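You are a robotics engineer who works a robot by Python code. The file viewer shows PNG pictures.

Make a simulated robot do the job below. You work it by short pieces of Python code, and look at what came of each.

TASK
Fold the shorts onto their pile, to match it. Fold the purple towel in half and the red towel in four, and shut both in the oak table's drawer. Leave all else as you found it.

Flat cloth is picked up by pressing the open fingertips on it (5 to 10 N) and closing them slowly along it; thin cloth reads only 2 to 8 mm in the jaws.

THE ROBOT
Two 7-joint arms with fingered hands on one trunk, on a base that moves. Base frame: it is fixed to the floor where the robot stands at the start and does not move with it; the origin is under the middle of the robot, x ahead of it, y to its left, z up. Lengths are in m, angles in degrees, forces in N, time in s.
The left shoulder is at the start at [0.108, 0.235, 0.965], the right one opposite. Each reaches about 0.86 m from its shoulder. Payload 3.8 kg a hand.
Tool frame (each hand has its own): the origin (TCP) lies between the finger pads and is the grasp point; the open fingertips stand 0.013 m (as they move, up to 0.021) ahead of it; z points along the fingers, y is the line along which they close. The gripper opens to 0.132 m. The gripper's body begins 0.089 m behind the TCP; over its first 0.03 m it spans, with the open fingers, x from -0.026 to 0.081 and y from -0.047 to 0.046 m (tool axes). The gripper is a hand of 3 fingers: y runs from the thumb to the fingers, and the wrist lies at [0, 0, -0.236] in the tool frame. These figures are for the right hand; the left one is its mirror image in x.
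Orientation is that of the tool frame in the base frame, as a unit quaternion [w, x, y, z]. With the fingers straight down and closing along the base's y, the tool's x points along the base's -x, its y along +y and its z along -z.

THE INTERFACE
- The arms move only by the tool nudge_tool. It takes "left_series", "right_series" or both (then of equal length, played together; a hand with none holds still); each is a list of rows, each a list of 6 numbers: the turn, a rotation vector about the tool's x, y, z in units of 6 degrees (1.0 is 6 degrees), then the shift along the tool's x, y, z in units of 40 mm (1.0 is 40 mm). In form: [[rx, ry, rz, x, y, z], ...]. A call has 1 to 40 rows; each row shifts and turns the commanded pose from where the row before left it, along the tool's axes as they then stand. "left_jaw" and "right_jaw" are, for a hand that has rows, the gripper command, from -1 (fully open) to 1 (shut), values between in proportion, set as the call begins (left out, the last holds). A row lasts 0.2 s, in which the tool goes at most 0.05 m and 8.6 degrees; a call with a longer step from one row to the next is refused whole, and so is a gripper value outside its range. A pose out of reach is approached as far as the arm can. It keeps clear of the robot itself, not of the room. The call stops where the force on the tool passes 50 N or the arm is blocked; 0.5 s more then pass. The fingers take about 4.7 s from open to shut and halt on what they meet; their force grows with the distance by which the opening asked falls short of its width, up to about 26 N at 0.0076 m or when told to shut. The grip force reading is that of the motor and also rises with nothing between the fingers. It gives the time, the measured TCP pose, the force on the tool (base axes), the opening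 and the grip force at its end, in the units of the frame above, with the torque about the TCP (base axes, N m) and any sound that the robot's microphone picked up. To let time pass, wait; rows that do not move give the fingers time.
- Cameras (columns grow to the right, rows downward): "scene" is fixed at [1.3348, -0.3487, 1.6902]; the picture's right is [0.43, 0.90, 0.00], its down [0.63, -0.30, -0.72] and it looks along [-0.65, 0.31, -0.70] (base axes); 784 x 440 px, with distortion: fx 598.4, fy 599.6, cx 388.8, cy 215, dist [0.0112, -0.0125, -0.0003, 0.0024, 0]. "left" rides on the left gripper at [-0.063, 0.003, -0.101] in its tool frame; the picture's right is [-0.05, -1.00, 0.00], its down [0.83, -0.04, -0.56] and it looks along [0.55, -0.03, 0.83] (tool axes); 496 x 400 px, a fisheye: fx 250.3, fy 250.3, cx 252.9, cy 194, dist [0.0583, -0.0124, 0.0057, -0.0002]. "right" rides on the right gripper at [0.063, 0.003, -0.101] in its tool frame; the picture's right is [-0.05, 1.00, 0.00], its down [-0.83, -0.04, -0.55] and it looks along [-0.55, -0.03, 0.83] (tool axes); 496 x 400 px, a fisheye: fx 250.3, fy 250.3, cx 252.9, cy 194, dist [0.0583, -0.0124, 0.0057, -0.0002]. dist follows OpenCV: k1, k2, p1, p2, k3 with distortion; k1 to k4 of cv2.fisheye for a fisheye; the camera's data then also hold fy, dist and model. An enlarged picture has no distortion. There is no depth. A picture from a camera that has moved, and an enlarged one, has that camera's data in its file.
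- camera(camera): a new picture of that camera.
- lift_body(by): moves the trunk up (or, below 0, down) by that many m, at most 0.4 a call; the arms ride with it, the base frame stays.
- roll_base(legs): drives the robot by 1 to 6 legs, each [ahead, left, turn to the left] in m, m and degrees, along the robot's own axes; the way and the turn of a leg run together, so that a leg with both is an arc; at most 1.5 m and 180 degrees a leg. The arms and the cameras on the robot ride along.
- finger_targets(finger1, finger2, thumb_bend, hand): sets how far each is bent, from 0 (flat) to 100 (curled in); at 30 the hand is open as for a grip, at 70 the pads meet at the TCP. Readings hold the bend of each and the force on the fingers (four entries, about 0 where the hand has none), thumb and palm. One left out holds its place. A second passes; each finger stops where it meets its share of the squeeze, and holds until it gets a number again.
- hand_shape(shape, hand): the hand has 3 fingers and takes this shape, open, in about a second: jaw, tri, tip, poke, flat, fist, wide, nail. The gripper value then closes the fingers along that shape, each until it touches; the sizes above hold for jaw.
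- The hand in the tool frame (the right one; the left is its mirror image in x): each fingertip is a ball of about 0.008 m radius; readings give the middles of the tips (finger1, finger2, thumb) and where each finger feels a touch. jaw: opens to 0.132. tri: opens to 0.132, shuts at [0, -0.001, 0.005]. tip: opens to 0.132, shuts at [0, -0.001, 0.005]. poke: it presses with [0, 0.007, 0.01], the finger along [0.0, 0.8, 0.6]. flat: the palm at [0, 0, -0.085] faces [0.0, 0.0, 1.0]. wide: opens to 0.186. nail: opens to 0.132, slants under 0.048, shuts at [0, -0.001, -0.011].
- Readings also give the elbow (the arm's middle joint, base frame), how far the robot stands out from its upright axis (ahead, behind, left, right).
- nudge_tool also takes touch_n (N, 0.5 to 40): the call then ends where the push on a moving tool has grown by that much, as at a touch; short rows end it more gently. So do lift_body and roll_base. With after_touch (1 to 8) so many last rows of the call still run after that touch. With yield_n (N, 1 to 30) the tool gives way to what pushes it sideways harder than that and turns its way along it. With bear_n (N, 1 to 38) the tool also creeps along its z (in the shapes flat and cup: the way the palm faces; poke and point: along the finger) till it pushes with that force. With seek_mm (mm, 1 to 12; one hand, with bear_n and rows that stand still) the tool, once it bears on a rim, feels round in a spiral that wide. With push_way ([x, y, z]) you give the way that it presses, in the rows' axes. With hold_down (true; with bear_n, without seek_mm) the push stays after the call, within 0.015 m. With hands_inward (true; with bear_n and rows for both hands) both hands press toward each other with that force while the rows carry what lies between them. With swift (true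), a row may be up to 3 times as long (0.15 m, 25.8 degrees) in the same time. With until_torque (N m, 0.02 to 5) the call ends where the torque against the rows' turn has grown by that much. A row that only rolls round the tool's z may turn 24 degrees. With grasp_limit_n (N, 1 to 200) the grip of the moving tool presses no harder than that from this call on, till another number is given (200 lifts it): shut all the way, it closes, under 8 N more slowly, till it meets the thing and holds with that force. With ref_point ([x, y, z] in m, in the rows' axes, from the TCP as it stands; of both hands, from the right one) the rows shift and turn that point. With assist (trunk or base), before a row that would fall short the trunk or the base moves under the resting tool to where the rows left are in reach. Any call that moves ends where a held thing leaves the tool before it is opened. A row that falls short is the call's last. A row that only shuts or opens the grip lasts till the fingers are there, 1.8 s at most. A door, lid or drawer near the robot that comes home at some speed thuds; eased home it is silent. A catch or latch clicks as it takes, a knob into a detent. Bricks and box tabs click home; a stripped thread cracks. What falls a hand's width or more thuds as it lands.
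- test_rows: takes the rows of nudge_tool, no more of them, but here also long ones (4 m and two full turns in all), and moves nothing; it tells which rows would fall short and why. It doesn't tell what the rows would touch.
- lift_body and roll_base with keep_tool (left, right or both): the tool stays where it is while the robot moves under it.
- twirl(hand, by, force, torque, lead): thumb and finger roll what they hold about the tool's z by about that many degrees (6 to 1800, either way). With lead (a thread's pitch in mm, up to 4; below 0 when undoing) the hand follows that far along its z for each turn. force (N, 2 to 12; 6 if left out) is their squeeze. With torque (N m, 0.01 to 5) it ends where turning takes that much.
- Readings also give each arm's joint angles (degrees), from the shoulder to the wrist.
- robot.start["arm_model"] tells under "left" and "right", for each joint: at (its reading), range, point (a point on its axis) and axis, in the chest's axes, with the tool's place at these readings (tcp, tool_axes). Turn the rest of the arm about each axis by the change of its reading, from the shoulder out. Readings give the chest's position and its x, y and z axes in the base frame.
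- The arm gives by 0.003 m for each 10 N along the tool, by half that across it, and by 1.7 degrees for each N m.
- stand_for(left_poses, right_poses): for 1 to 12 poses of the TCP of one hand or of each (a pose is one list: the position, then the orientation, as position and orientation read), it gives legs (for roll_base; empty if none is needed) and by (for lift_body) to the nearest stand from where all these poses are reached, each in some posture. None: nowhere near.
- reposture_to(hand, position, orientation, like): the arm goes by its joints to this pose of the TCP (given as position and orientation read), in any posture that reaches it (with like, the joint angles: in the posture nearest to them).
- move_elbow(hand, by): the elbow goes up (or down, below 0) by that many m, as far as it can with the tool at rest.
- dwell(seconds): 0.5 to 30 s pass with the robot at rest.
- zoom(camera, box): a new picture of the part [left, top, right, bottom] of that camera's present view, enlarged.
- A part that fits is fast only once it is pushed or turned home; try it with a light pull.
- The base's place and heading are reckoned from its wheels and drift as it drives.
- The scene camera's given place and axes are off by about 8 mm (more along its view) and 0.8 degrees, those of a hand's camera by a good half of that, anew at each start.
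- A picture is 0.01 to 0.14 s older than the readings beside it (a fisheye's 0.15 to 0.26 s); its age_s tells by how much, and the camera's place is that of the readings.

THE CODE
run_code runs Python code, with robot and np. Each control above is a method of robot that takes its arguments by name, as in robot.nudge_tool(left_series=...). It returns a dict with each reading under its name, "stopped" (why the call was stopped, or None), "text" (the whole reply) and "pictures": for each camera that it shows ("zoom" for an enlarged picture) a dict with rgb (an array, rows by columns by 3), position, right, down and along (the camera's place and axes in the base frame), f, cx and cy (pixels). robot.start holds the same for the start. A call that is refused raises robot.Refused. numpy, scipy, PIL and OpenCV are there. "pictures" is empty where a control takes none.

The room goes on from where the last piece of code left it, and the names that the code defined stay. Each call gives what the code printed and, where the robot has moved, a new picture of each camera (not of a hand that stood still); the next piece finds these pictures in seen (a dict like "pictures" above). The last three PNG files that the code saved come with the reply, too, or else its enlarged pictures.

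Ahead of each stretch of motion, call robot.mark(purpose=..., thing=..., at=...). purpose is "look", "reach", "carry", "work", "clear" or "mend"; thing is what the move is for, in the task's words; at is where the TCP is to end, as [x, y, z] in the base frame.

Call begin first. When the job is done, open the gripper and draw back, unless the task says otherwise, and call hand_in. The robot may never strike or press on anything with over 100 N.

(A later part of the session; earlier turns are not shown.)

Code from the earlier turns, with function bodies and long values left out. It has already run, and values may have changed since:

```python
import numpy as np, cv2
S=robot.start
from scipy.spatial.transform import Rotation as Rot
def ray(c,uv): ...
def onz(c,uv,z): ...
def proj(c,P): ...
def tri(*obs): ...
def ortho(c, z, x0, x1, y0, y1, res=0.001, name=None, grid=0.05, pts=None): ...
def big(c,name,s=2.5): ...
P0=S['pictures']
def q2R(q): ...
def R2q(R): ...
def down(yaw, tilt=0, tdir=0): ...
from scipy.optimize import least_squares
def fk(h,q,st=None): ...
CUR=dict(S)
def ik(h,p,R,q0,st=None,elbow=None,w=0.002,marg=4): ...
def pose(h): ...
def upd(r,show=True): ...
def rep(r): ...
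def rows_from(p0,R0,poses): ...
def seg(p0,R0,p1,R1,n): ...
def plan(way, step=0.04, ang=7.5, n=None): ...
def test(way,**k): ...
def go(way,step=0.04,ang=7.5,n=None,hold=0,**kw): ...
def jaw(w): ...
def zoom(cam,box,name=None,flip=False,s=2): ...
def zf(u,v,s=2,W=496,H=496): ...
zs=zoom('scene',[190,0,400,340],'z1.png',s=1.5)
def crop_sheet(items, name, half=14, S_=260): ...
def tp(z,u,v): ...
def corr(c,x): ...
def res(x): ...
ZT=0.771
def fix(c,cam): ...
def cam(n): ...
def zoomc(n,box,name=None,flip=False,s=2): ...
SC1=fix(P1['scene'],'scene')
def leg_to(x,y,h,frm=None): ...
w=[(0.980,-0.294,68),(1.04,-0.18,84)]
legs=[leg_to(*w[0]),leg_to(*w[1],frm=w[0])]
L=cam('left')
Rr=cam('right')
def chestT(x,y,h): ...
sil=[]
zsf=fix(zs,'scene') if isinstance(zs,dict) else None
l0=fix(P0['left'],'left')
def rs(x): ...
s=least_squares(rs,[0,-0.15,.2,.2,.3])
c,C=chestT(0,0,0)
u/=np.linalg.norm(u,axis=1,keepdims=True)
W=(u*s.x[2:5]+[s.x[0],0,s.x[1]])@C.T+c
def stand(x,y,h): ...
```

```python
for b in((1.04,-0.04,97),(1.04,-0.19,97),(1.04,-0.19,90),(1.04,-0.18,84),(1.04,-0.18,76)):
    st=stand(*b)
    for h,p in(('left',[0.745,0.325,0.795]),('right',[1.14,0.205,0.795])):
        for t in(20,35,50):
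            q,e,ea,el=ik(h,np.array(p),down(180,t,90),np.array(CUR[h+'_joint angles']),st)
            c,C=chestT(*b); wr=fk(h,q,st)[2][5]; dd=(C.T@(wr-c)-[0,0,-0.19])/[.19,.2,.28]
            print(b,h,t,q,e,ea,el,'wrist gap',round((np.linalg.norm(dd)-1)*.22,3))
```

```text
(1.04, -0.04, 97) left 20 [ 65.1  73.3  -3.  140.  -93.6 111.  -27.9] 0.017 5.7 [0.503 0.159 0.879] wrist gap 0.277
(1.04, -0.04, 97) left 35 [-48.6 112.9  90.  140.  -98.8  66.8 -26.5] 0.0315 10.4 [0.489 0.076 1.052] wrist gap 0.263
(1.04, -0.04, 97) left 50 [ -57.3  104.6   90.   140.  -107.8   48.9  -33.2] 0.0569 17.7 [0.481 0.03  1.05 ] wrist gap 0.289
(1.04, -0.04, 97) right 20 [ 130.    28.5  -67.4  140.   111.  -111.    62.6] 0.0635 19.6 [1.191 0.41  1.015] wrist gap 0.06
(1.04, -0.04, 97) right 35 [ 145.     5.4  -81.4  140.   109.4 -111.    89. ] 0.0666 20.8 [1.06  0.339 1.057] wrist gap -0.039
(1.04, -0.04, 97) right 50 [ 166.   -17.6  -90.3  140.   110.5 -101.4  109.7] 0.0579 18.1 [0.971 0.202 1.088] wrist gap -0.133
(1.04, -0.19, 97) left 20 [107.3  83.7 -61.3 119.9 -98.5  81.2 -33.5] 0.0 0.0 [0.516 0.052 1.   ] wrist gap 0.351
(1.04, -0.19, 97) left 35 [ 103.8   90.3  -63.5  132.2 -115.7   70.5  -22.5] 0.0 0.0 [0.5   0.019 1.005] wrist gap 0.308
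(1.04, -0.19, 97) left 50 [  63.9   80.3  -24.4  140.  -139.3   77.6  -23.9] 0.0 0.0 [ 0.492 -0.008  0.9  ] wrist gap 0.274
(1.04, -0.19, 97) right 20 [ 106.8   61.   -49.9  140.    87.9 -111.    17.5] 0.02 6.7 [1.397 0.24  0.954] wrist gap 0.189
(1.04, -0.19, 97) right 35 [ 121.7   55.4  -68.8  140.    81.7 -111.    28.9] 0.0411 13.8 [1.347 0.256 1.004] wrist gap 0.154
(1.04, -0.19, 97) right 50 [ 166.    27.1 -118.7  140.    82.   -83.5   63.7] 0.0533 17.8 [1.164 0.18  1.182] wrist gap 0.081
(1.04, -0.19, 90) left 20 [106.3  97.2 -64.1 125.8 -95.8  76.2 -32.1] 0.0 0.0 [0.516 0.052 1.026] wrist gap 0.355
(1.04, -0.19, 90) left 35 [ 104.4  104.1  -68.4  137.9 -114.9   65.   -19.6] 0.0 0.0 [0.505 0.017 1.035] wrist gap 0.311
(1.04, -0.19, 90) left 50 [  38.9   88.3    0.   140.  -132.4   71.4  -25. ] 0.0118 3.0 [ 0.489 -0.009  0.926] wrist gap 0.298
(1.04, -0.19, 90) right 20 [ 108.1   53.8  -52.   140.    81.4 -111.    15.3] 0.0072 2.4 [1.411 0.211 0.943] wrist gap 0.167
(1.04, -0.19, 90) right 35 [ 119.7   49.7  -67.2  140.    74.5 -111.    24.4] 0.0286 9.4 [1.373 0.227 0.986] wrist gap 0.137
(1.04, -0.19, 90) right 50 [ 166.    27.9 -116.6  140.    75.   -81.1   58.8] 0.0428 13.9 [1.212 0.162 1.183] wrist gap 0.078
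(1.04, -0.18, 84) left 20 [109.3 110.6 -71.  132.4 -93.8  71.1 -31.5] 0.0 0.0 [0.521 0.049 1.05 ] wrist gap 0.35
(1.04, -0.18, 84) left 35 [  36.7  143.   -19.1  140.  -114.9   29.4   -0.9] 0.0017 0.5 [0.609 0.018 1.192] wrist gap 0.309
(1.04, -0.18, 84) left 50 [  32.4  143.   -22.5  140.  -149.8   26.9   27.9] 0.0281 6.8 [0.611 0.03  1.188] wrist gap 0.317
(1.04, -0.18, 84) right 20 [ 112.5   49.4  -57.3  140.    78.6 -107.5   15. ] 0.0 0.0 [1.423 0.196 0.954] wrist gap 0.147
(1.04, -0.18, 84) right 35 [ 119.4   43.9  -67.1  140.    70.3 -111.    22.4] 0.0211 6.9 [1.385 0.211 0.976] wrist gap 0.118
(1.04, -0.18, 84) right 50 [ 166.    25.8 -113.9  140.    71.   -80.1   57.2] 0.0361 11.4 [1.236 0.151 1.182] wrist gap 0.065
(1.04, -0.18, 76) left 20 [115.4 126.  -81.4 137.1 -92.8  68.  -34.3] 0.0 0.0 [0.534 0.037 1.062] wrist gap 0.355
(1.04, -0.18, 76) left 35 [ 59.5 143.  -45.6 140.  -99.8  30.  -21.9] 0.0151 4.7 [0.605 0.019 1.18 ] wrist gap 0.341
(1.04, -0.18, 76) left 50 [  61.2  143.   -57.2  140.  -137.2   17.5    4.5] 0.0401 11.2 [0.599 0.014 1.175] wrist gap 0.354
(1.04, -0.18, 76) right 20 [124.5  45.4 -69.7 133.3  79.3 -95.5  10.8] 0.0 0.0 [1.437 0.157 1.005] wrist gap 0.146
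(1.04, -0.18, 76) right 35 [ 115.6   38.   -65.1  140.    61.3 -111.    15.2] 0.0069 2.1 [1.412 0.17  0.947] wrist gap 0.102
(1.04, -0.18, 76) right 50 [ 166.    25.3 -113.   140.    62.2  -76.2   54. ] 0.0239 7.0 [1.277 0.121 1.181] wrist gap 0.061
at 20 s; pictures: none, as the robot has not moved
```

```python
l=leg_to(1.04,-0.042,97); print(l)
r=upd(robot.roll_base(legs=[l]))
L=cam('left');Rr=cam('right')
P5={'left':L,'right':Rr,'scene':cam('scene')}
a=ortho(L,ZT+.004,0.5,1.4,-0.05,0.9,0.001,'o1.png',grid=0.05)
a=ortho(Rr,ZT+.004,0.6,1.6,0.3,0.95,0.001,'o2.png',grid=0.05)
```

```text
[0.13610227804326258, 0.0002339093190230991, 13.099999999999994]
t 21.2 stopped=None base=[1.042, -0.0462, 96.1] chest=[1.0348, 0.0169, 0.9663]
 l p=[0.822, 0.4048, 0.9798] F=[-0.2, -0.1, 0.1] w=0.1319 g=0.0 q=[131.7, 78.1, -49.7, 131.9, -88.3, 104.3, -7.1] el=[0.5571, 0.228, 1.074]
 r p=[1.1396, 0.4389, 0.9801] F=[0.2, 0.2, 0.2] w=0.1319 g=0.1 q=[136.7, 74.9, -55.3, 130.7, 91.8, -103.5, -4.1] el=[1.4389, 0.333, 1.0891]
 extra {'stops so far': 1}
at 21 s; pictures: scene, right, left, o1.png, o2.png
```

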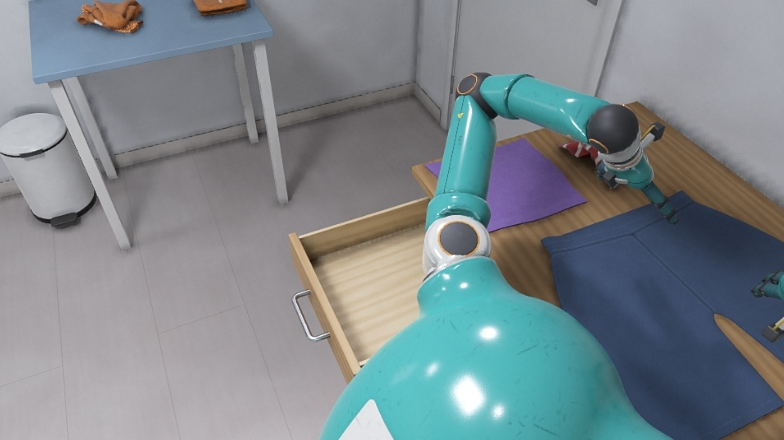

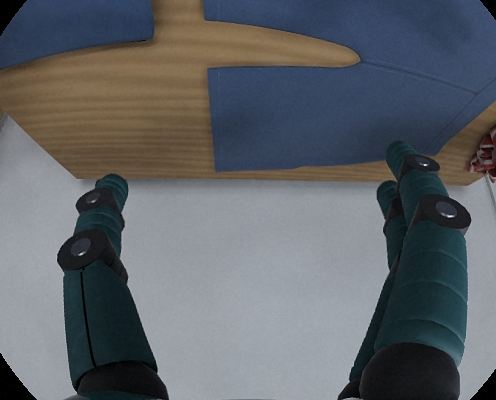

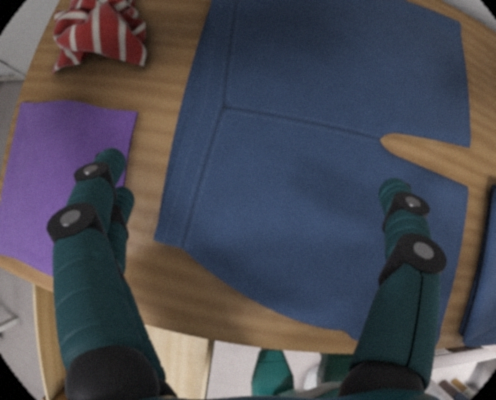

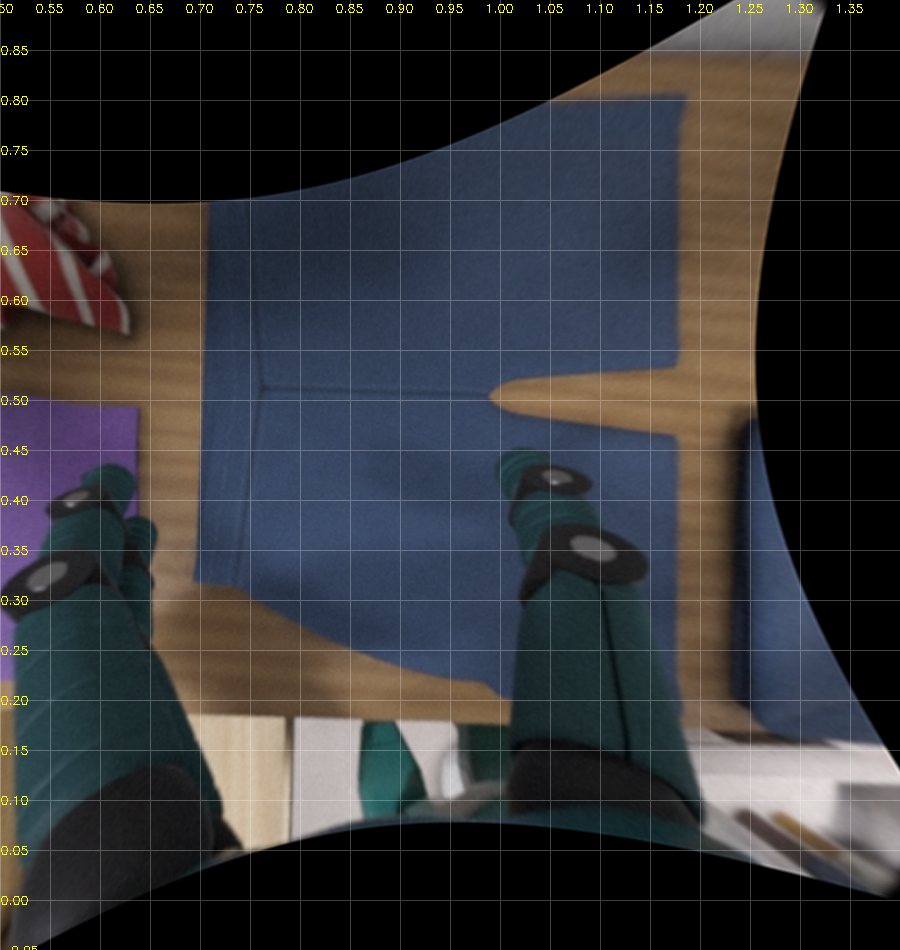

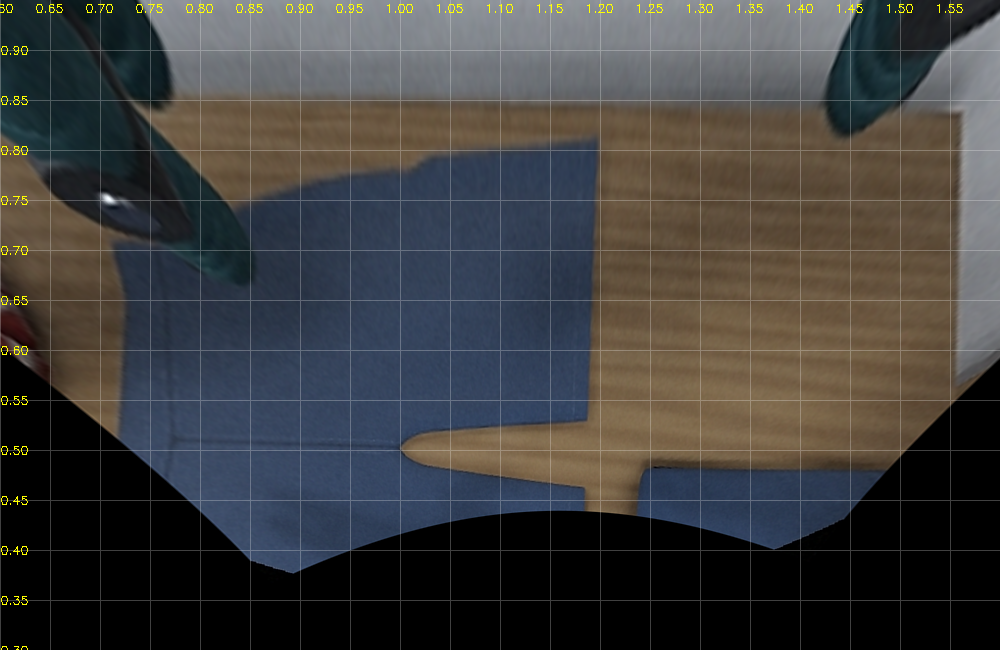

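```python
RL=down(193,15,100); RR=down(183,23,93)
gl=np.array([0.775,0.698,ZT+.02]); gr=np.array([1.147,0.788,ZT+.02])
way={'left':[(gl-RL.apply([0,0,.055]),RL)],'right':[(gr-RR.apply([0,0,.055]),RR)]}
t=test({'left':way['left']+[(gl-[0,0,.005],RL)],'right':way['right']+[(gr-[0,0,.005],RR)]})
if 'every row' in t['text']:
    robot.mark(purpose='reach',thing='shorts',at=gr.tolist())
    r=go(way,step=0.03,left_jaw=jaw(.056),right_jaw=jaw(.056))
    print(CUR['left_fingertips'],CUR['right_fingertips'])
def tips(h):
    p,R=pose(h); return p+R.apply(CUR[h+'_fingertips'])
def look(h,x0,x1,y0,y1,z,name,res=0.0004,grid=0.02,extra=[]):
    c=cam(h); return ortho(c,z,x0,x1,y0,y1,res,name,grid,pts=extra)
look('left',0.62,0.95,0.52,0.8,ZT+.007,'o1.png',extra=[gl]);look('right',1.0,1.3,0.62,0.9,ZT+.007,'o2.png',extra=[gr])
```

```text
every row is in reach
left fingertips at the last pose, as now bent (base frame): [[0.7, 0.693, 0.784], [0.705, 0.671, 0.778], [0.848, 0.715, 0.783]]
right fingertips at the last pose, as now bent (base frame): [[1.074, 0.774, 0.777], [1.073, 0.797, 0.786], [1.223, 0.793, 0.783]]
t 24.2 stopped=None base=[1.042, -0.0458, 96.1] chest=[1.035, 0.0166, 0.9666]
 l p=[0.7777, 0.684, 0.8447] F=[0.5, 0.0, 0.2] w=0.0553 g=0.1 q=[125.3, 44.3, -65.2, 45.8, -102.3, 90.1, -54.9] el=[0.7011, 0.3449, 1.0101]
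 r p=[1.149, 0.7657, 0.8427] F=[0.3, 0.0, -0.2] w=0.0555 g=0.1 q=[125.0, 43.3, -66.8, 41.7, 74.7, -80.4, -60.8] el=[1.2859, 0.4099, 1.0059]
 extra {"left joints allow a turn about the tool's z of": [110.0, -230.0], "right joints allow a turn about the tool's z of": [230.0, -110.0], 'stops so far': 1}
[[-0.0122, 0.0347, 0.0053], [0.0119, 0.035, 0.0049], [0.0, -0.0361, 0.004]] [[0.0119, 0.0349, 0.0045], [-0.0117, 0.0346, 0.0052], [0.0006, -0.0374, 0.0041]]
at 24 s; pictures: scene, right, left, o1.png, o2.png
```

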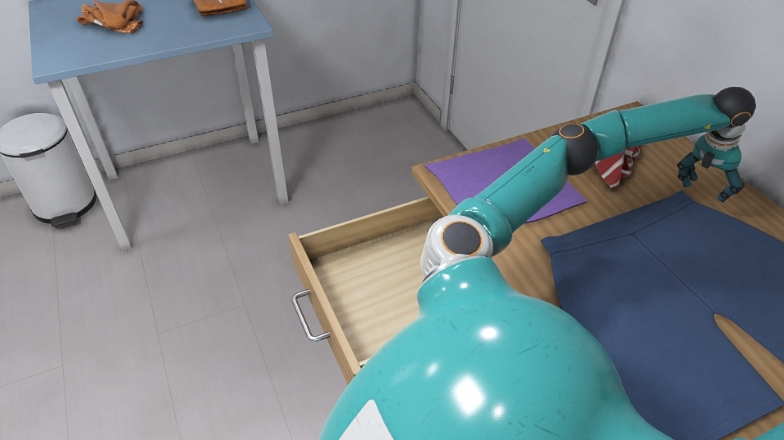

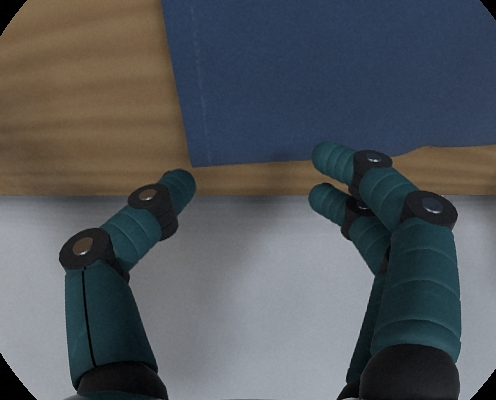

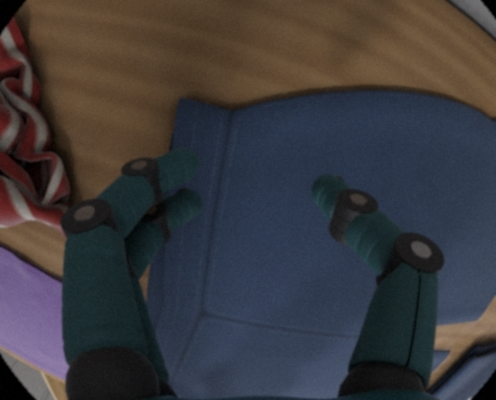

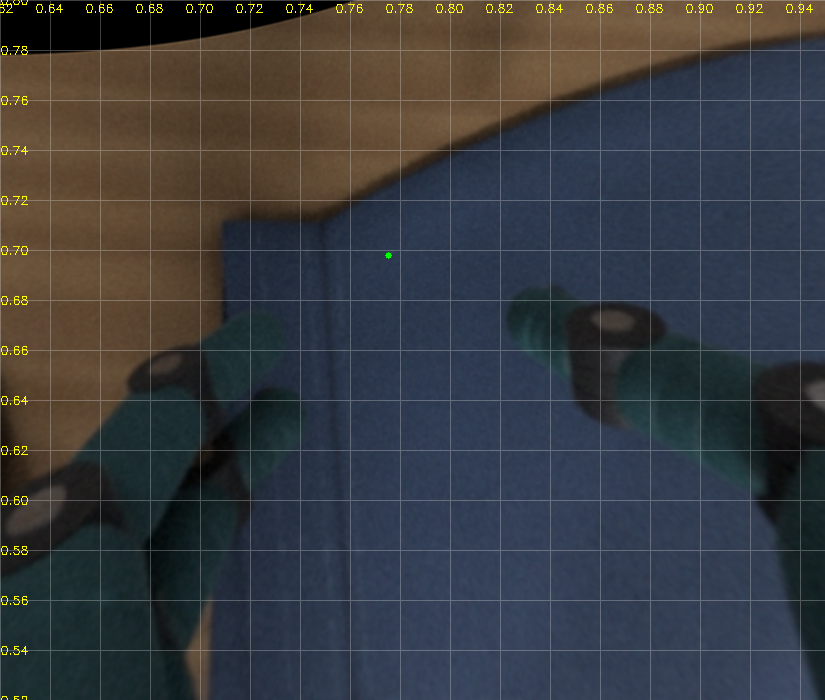

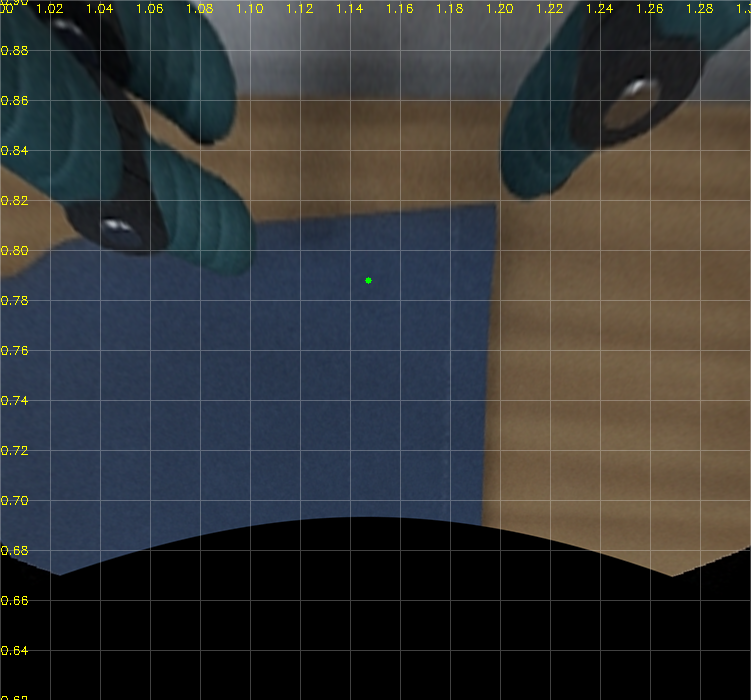

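```python
RL=down(0,2,193)*down(0).inv()*down(193,15,100); RR=down(0,2.5,183)*down(0).inv()*down(183,23,93)
gl=np.array([0.776,0.702,ZT+.028]); gr=np.array([1.149,0.789,ZT+.028])
r=go({'left':[(gl,RL)],'right':[(gr,RR)]},step=0.02)
def still(hs,n,**kw):
    r=robot.nudge_tool(**{h+'_series':[[0]*6]*n for h in hs},**kw); return upd(r)
BOTH=('left','right')
r=still(BOTH,7,bear_n=7)
print(tips('left').round(4),tips('right').round(4),CUR['left_finger forces'],CUR['right_finger forces'])
```

```text
t 25.4 stopped=None base=[1.042, -0.0457, 96.1] chest=[1.0349, 0.0166, 0.9666]
 l p=[0.7748, 0.7014, 0.7981] F=[-0.1, 0.1, 0.3] w=0.0553 g=0.0 q=[123.2, 39.1, -67.3, 37.2, -104.4, 85.4, -58.1] el=[0.726, 0.3539, 0.9899]
 r p=[1.1486, 0.7893, 0.7987] F=[-0.2, -0.1, 0.4] w=0.0557 g=0.1 q=[123.5, 35.3, -65.0, 24.0, 75.4, -74.0, -70.5] el=[1.244, 0.4119, 0.9879]
 extra {"left joints allow a turn about the tool's z of": [110.0, -230.0], "right joints allow a turn about the tool's z of": [240.0, -100.0], 'stops so far': 1}
t 27.3 stopped=None base=[1.042, -0.0457, 96.1] chest=[1.0347, 0.0158, 0.9666]
 l p=[0.7732, 0.7058, 0.7808] F=[0.2, -0.4, 1.4] w=0.0553 g=0.0 q=[122.2, 37.5, -67.6, 34.3, -104.7, 83.3, -59.5] el=[0.7321, 0.3558, 0.982]
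 r p=[1.1485, 0.7931, 0.7924] F=[0.8, -2.1, 6.4] w=0.0557 g=0.0 q=[124.3, 31.9, -64.3, 16.4, 75.8, -72.3, -74.3] el=[1.2251, 0.41, 0.9881]
 extra {'left_mean force': [-0.13, 0.06, 0.5], 'right_mean force': [0.51, -1.11, 3.62], "left joints allow a turn about the tool's z of": [110.0, -230.0], "right joints allow a turn about the tool's z of": [250.0, -100.0], 'stops so far': 1}
[[0.7364 0.7106 0.7797]
 [0.7413 0.6878 0.7738]
 [0.808  0.7151 0.7761]] [[1.1137 0.7822 0.7852]
 [1.1133 0.8042 0.7938]
 [1.1856 0.7959 0.7867]] [0.1, 0.1, 0.0, 0.0, 0.1, 0.0] [0.0, 0.0, 0.0, 0.0, 0.0, 0.0]
at 27 s; pictures: scene, right, left
```

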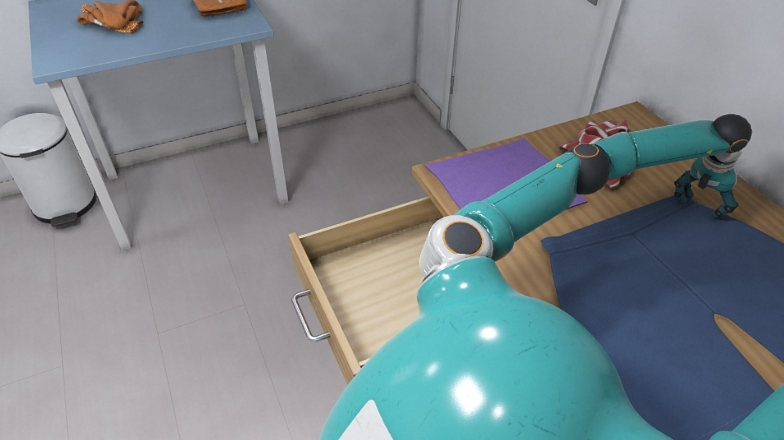

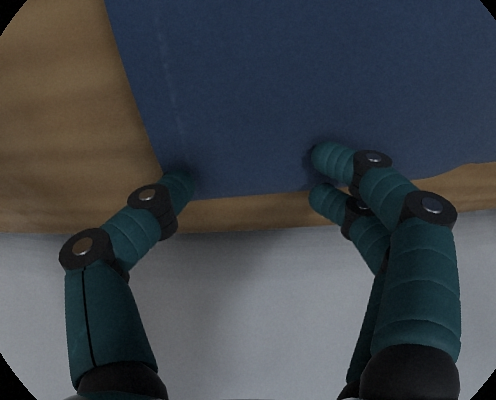

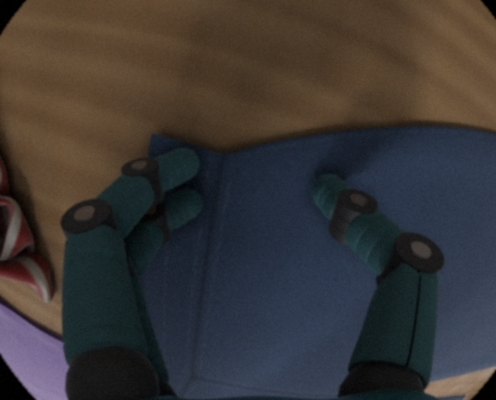

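```python
r=still(BOTH,4,bear_n=7)
print(tips('left').round(4),tips('right').round(4))
if CUR['left_wrist_force'][2]>4.5:
    robot.mark(purpose='work',thing='shorts',at=CUR['right_position'])
    r=still(BOTH,12,bear_n=7,left_jaw=1,right_jaw=1)
    print(tips('left').round(4),tips('right').round(4),CUR['left_finger forces'],CUR['right_finger forces'])
```

```text
t 28.2 stopped=None base=[1.042, -0.0457, 96.1] chest=[1.0349, 0.0153, 0.9667]
 l p=[0.774, 0.706, 0.78] F=[0.0, -1.3, 5.9] w=0.0557 g=0.1 q=[122.2, 37.0, -67.7, 33.6, -104.8, 83.2, -59.7] el=[0.7349, 0.3561, 0.9821]
 r p=[1.1484, 0.7931, 0.7925] F=[1.0, -2.1, 6.4] w=0.0559 g=0.0 q=[124.6, 31.0, -64.2, 14.4, 75.9, -72.0, -75.3] el=[1.2189, 0.4101, 0.989]
 extra {'left_mean force': [0.21, -1.19, 4.19], 'right_mean force': [0.9, -1.76, 6.38], "left joints allow a turn about the tool's z of": [110.0, -230.0], "right joints allow a turn about the tool's z of": [250.0, -100.0], 'stops so far': 1}
[[0.7372 0.7109 0.7791]
 [0.7408 0.6869 0.7728]
 [0.8088 0.7153 0.7751]] [[1.1122 0.7823 0.7854]
 [1.1132 0.8042 0.794 ]
 [1.1855 0.796  0.7867]]
t 32.3 stopped=None base=[1.042, -0.0457, 96.1] chest=[1.0346, 0.0155, 0.9666]
 l p=[0.7735, 0.7081, 0.7753] F=[0.0, -0.8, 6.3] w=0.0029 g=25.9 q=[122.0, 36.5, -67.6, 32.4, -104.7, 82.5, -60.5] el=[0.737, 0.357, 0.9794]
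 r p=[1.1452, 0.7935, 0.7894] F=[-3.2, 0.3, 7.4] w=0.0 g=25.7 q=[124.7, 30.1, -63.9, 12.8, 75.9, -71.5, -76.1] el=[1.2139, 0.409, 0.9881]
 extra {'left_mean force': [0.13, -0.85, 5.94], 'right_mean force': [-3.24, 0.05, 7.33], 'right hand out of reach, approached as far as the arm can': 'row 2 (row 2: the arm is stretched; short by 0.0 m and 0.0 degrees)', "left joints allow a turn about the tool's z of": [110.0, -230.0], "right joints allow a turn about the tool's z of": [0.0, 0.0], 'stops so far': 1}
[[0.7748 0.7207 0.7754]
 [0.7692 0.6951 0.7723]
 [0.7752 0.7088 0.7747]] [[1.1314 0.7818 0.7846]
 [1.1446 0.8062 0.7895]
 [1.1383 0.7925 0.791 ]] [0.0, 0.1, 0.1, 0.0, 0.1, 0.0] [0.0, 0.0, 0.0, 0.0, 0.0, 0.1]
at 32 s; pictures: scene, right, left
```

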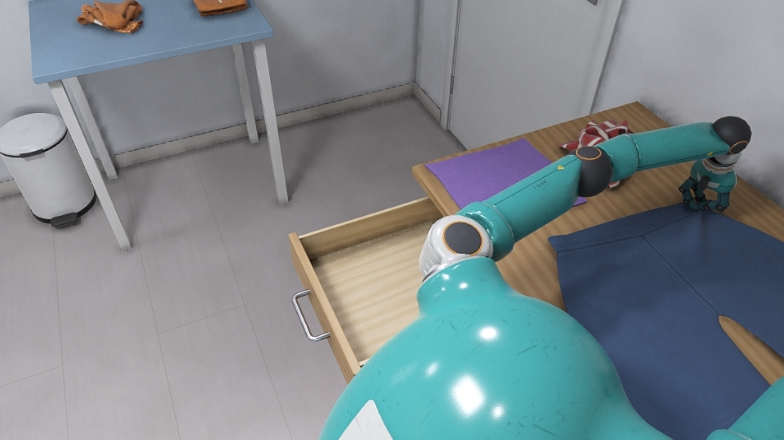

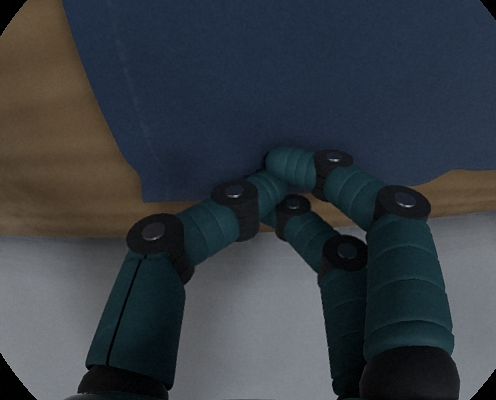

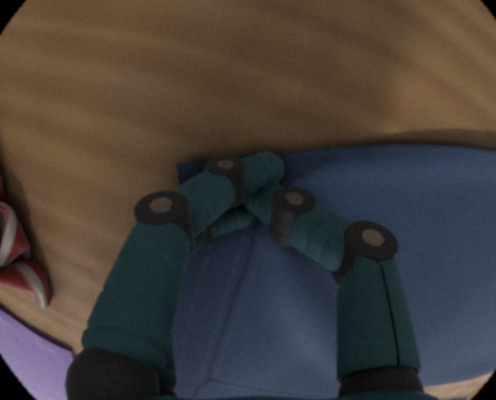

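```python
zoom('right',[130,90,370,290],'z1.png');zoom('left',[150,100,350,290],'z2.png');zoom('scene',[640,150,784,250],'z3.png',s=1.5)
print(r['text'])
```

```text
time: 32.3
left_position: [0.7735, 0.7081, 0.7753]
left_orientation: [-0.074, 0.776, -0.617, -0.11]
left_wrist_force: [0.0, -0.8, 6.3]
left_mean force: [0.13, -0.85, 5.94]
left_ft_torque: [-0.08, 0.0, -0.05]
left_grip_width: 0.0029
left_grasp_force: 25.9
left_shape: jaw
left_bend: [75.0, 72.0, 73.0]
left_finger forces: [0.0, 0.1, 0.1, 0.0, 0.1, 0.0]
left_fingertips: [[-0.0116, -0.0041, 0.003], [0.0121, 0.0071, 0.0], [-0.0001, -0.0018, 0.0006]]
left_joint angles: [122.0, 36.5, -67.6, 32.4, -104.7, 82.5, -60.5]
left_elbow: [0.737, 0.357, 0.9794]
right_position: [1.1452, 0.7935, 0.7894]
right_orientation: [-0.121, 0.706, -0.678, -0.162]
right_wrist_force: [-3.2, 0.3, 7.4]
right_mean force: [-3.24, 0.05, 7.33]
right_ft_torque: [-0.17, 0.11, -0.05]
right_grip_width: 0.0
right_grasp_force: 25.7
right_shape: jaw
right_bend: [68.0, 73.0, 70.0]
right_finger forces: [0.0, 0.0, 0.0, 0.0, 0.0, 0.1]
right_fingertips: [[0.0123, 0.0141, 0.0007], [-0.0117, 0.0, 0.0049], [0.0001, 0.007, -0.0014]]
right_joint angles: [124.7, 30.1, -63.9, 12.8, 75.9, -71.5, -76.1]
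right_elbow: [1.2139, 0.409, 0.9881]
right hand out of reach, approached as far as the arm can: row 2 (row 2: the arm is stretched; short by 0.0 m and 0.0 degrees)
left joints allow a turn about the tool's z of: [110.0, -230.0]
right joints allow a turn about the tool's z of: [0.0, 0.0]
trunk travel left (down, up): [-0.262, 0.22]
robot x, y, heading: [1.042, -0.0457, 96.1]
stands out: [0.84, 0.3, 0.33, 0.31]
chest position: [1.0346, 0.0155, 0.9666]
chest axes: [[-0.0883, 0.8183, -0.5679], [-0.9942, -0.1074, -0.0002], [-0.0612, 0.5646, 0.8231]]
stops so far: 1
at 32 s; pictures: z1.png, z2.png, z3.png
```

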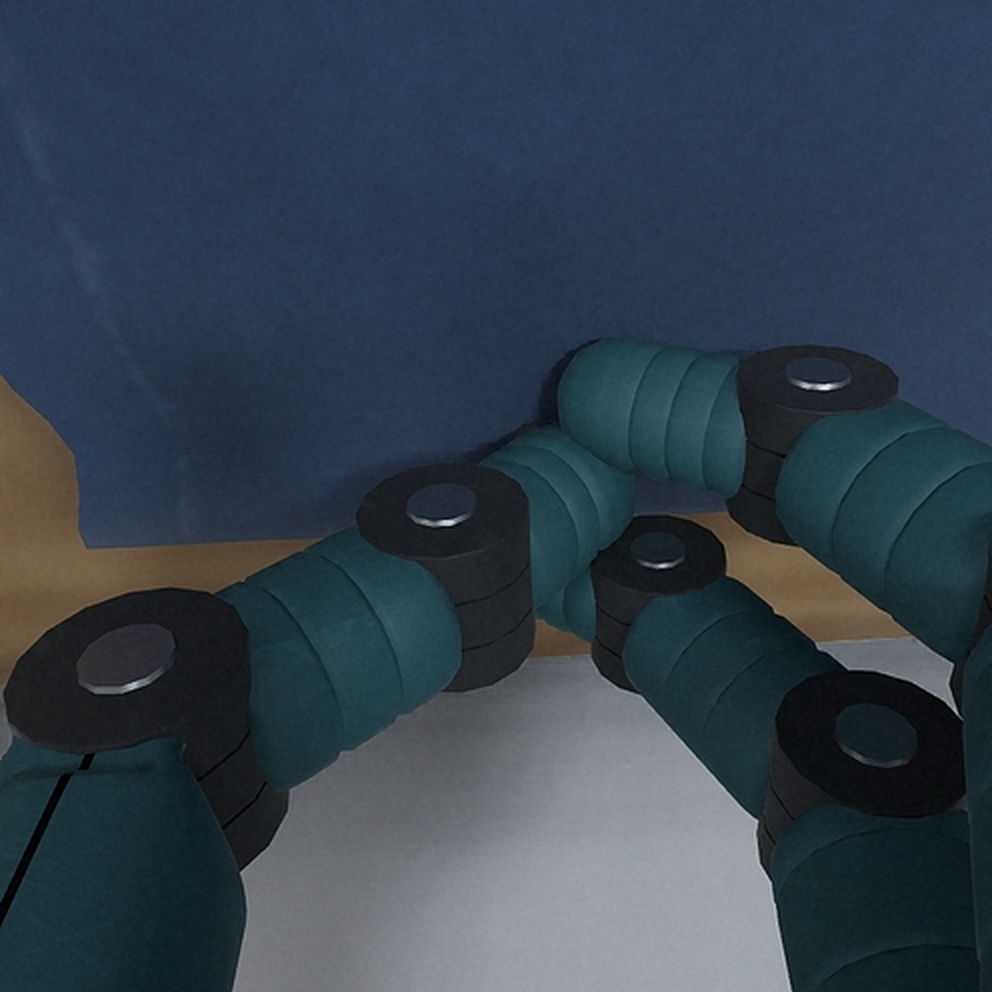

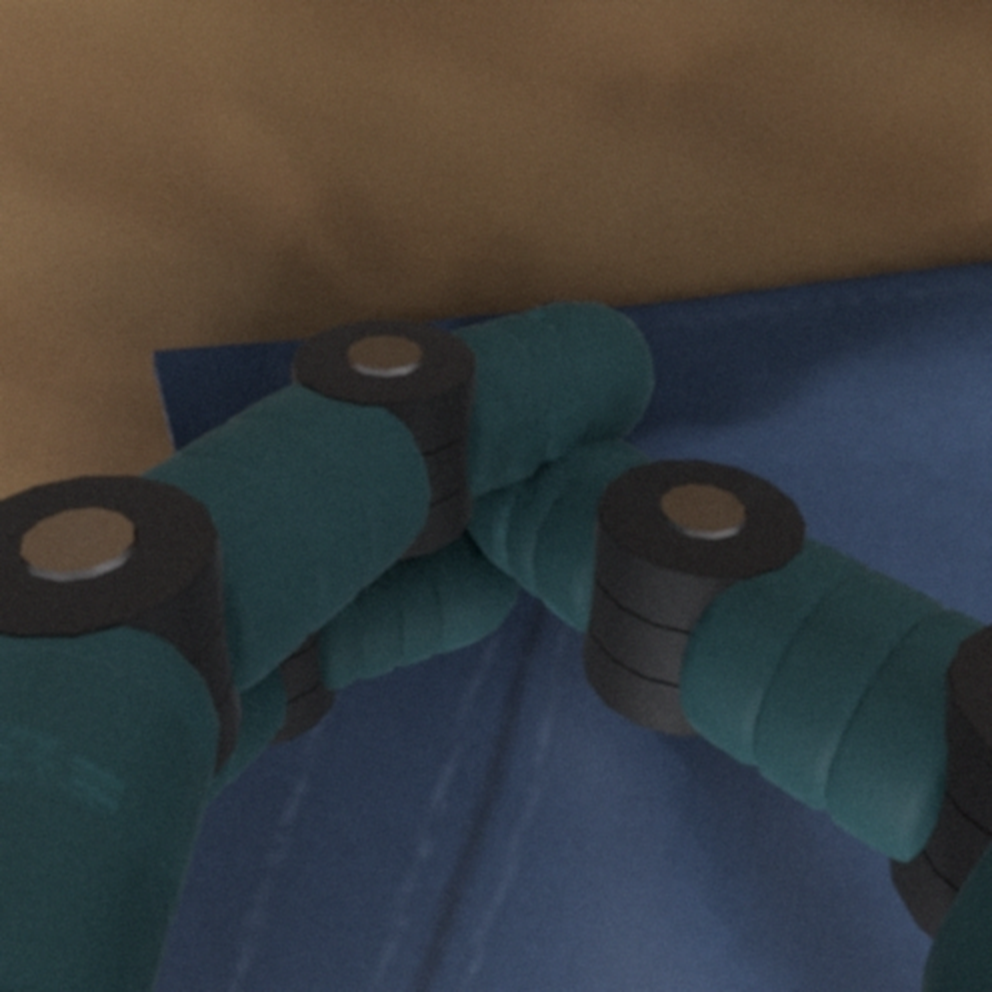

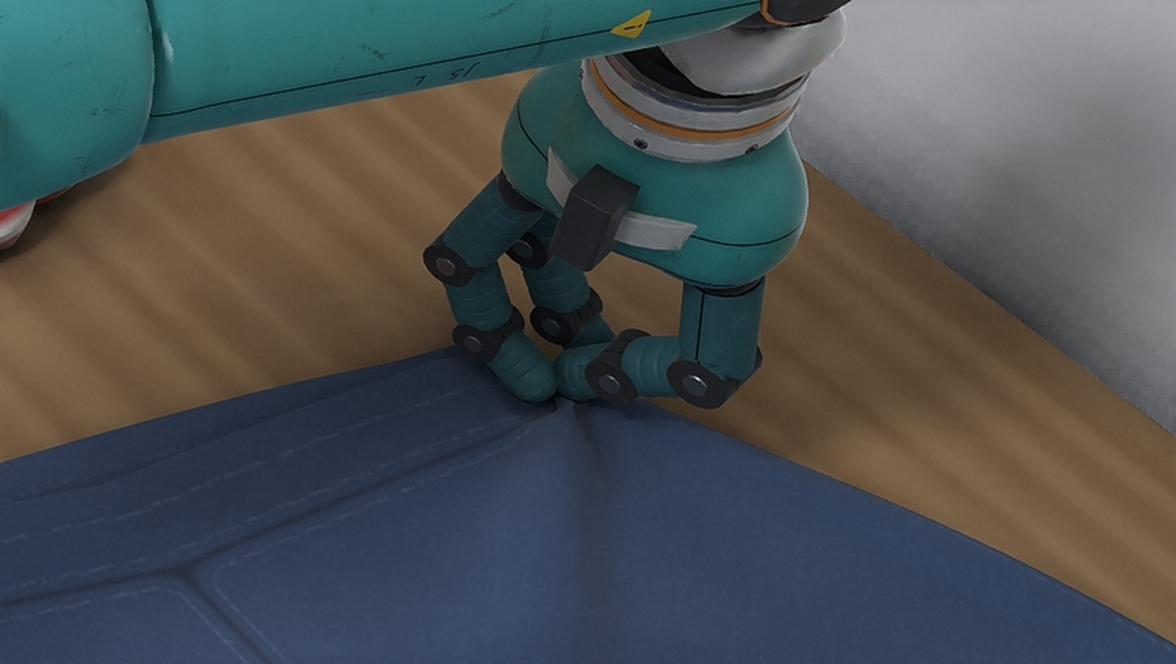

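```python
pl,Rl=pose('left');pr,Rr_=pose('right')
robot.mark(purpose='work',thing='shorts',at=(pr+[0,-0.02,0.05]).tolist())
r=go({'left':[(pl+[0,-0.012,0.045],Rl)],'right':[(pr+[0,-0.02,0.05],Rr_)]},step=0.012)
zoom('right',[130,60,370,290],'z1.png');zoom('scene',[600,130,784,300],'z3.png',s=1.5)
```

```text
t 33.0 stopped=stopped in row 2 (right hand): the held thing left the tool; the commanded pose is now the measured one base=[1.042, -0.0457, 96.1] chest=[1.0347, 0.0167, 0.9662]
 l p=[0.7734, 0.7049, 0.785] F=[-0.4, -0.1, 0.2] w=0.0017 g=26.4 q=[122.5, 38.1, -67.5, 35.3, -104.5, 83.8, -59.1] el=[0.7297, 0.355, 0.9841]
 r p=[1.1482, 0.7891, 0.7999] F=[-0.4, 0.0, -0.4] w=0.0 g=25.7 q=[123.7, 35.1, -64.7, 23.6, 75.2, -74.2, -70.3] el=[1.2431, 0.412, 0.9878]
 extra {"left joints allow a turn about the tool's z of": [110.0, -230.0], "right joints allow a turn about the tool's z of": [240.0, -100.0], 'stops so far': 1, 'stopped in row 2 (right hand)': 'the held thing left the tool; the commanded pose is now the measured one'}
at 33 s; pictures: scene, right, left, z1.png, z3.png
```

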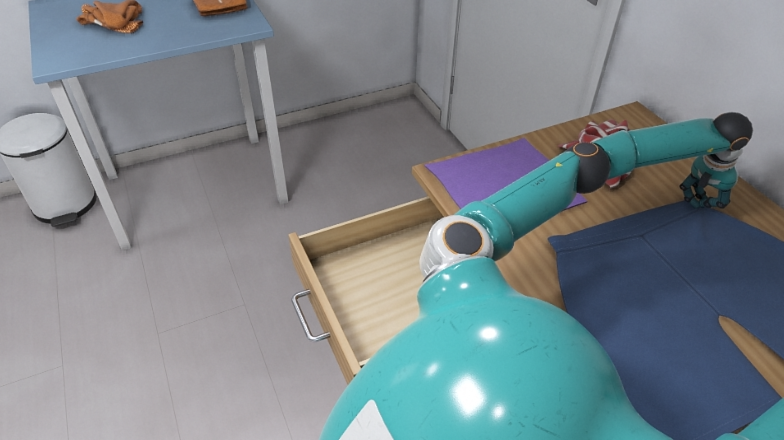

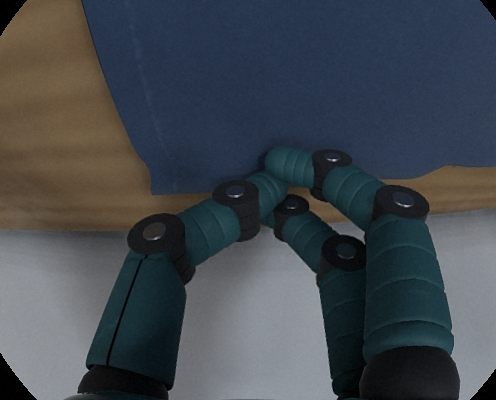

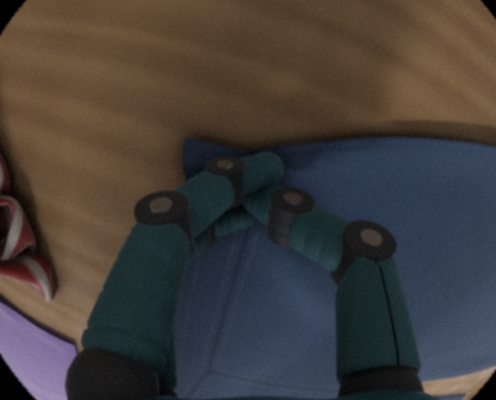

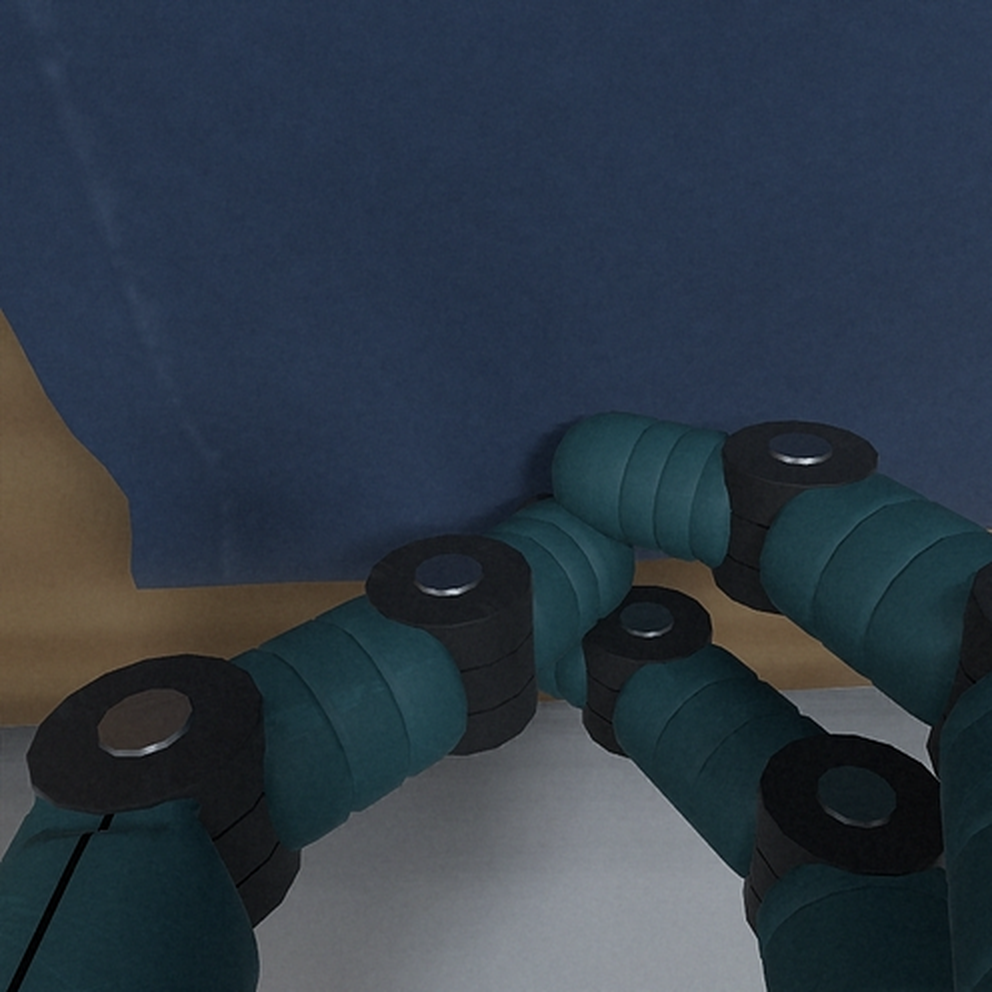

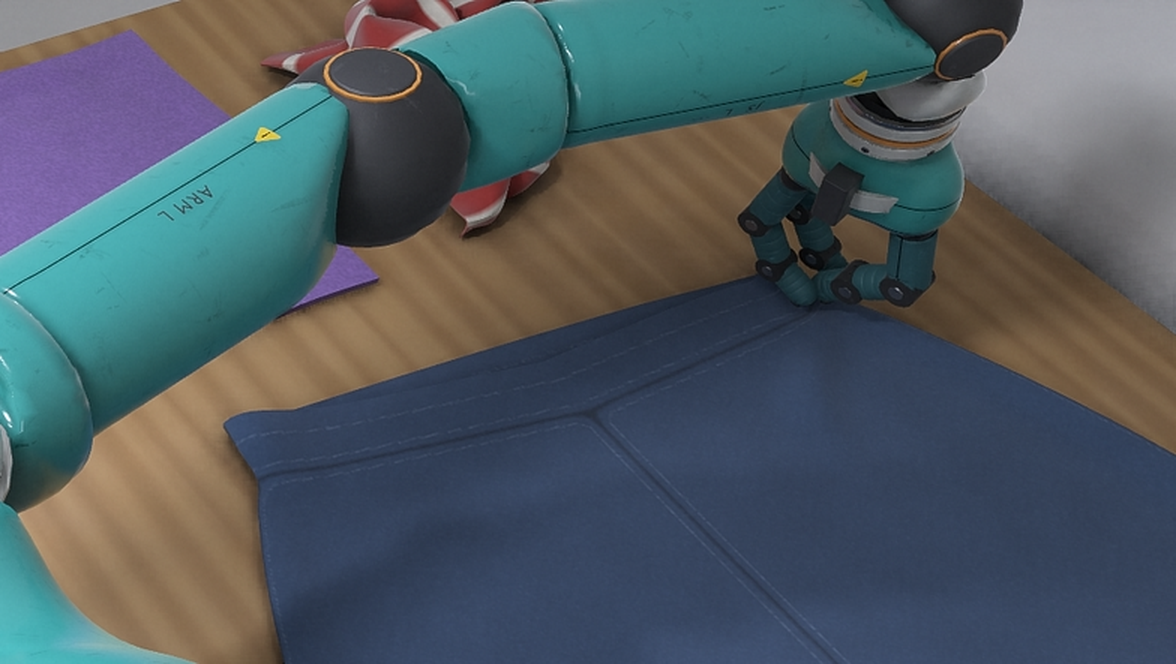

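```python
zoom('left',[150,100,350,290],'z2.png');zoom('scene',[665,170,745,225],'z3.png',s=1.5)
print(r['text'][:1500])
```

```text
time: 33.0
left_position: [0.7734, 0.7049, 0.785]
left_orientation: [-0.073, 0.776, -0.617, -0.111]
left_wrist_force: [-0.4, -0.1, 0.2]
left_ft_torque: [0.0, -0.06, -0.02]
left_grip_width: 0.0017
left_grasp_force: 26.4
left_shape: jaw
left_bend: [75.0, 72.0, 74.0]
left_finger forces: [0.0, 0.0, 0.0, 0.0, 0.0, 0.0]
left_fingertips: [[-0.0116, -0.0041, 0.003], [0.0111, 0.0062, 0.0001], [-0.0003, -0.0008, -0.0007]]
left_joint angles: [122.5, 38.1, -67.5, 35.3, -104.5, 83.8, -59.1]
left_elbow: [0.7297, 0.355, 0.9841]
right_position: [1.1482, 0.7891, 0.7999]
right_orientation: [-0.122, 0.707, -0.679, -0.157]
right_wrist_force: [-0.4, 0.0, -0.4]
right_ft_torque: [-0.01, -0.04, -0.03]
right_grip_width: 0.0
right_grasp_force: 25.7
right_shape: jaw
right_bend: [68.0, 73.0, 70.0]
right_finger forces: [0.0, 0.1, 0.0, 0.0, 0.0, 0.0]
right_fingertips: [[0.0123, 0.0141, 0.0007], [-0.0127, -0.0016, 0.0031], [0.0001, 0.007, -0.0014]]
right_joint angles: [123.7, 35.1, -64.7, 23.6, 75.2, -74.2, -70.3]
right_elbow: [1.2431, 0.412, 0.9878]
left joints allow a turn about the tool's z of: [110.0, -230.0]
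right joints allow a turn about the tool's z of: [240.0, -100.0]
trunk travel left (down, up): [-0.261, 0.22]
robot x, y, heading: [1.042, -0.0457, 96.1]
stands out: [0.84, 0.3, 0.34, 0.32]
chest position: [1.0347, 0.0167, 0.9662]
chest axes: [[-0.0882, 0.8176, -0.569], [-0.9942, -0.1073, 0.0], [-0.0611, 0.5657, 0.8223]]
stops so far: 1
stopped in row 2 (right hand): the held thing left the tool;
at 33 s; pictures: z2.png, z3.png
```

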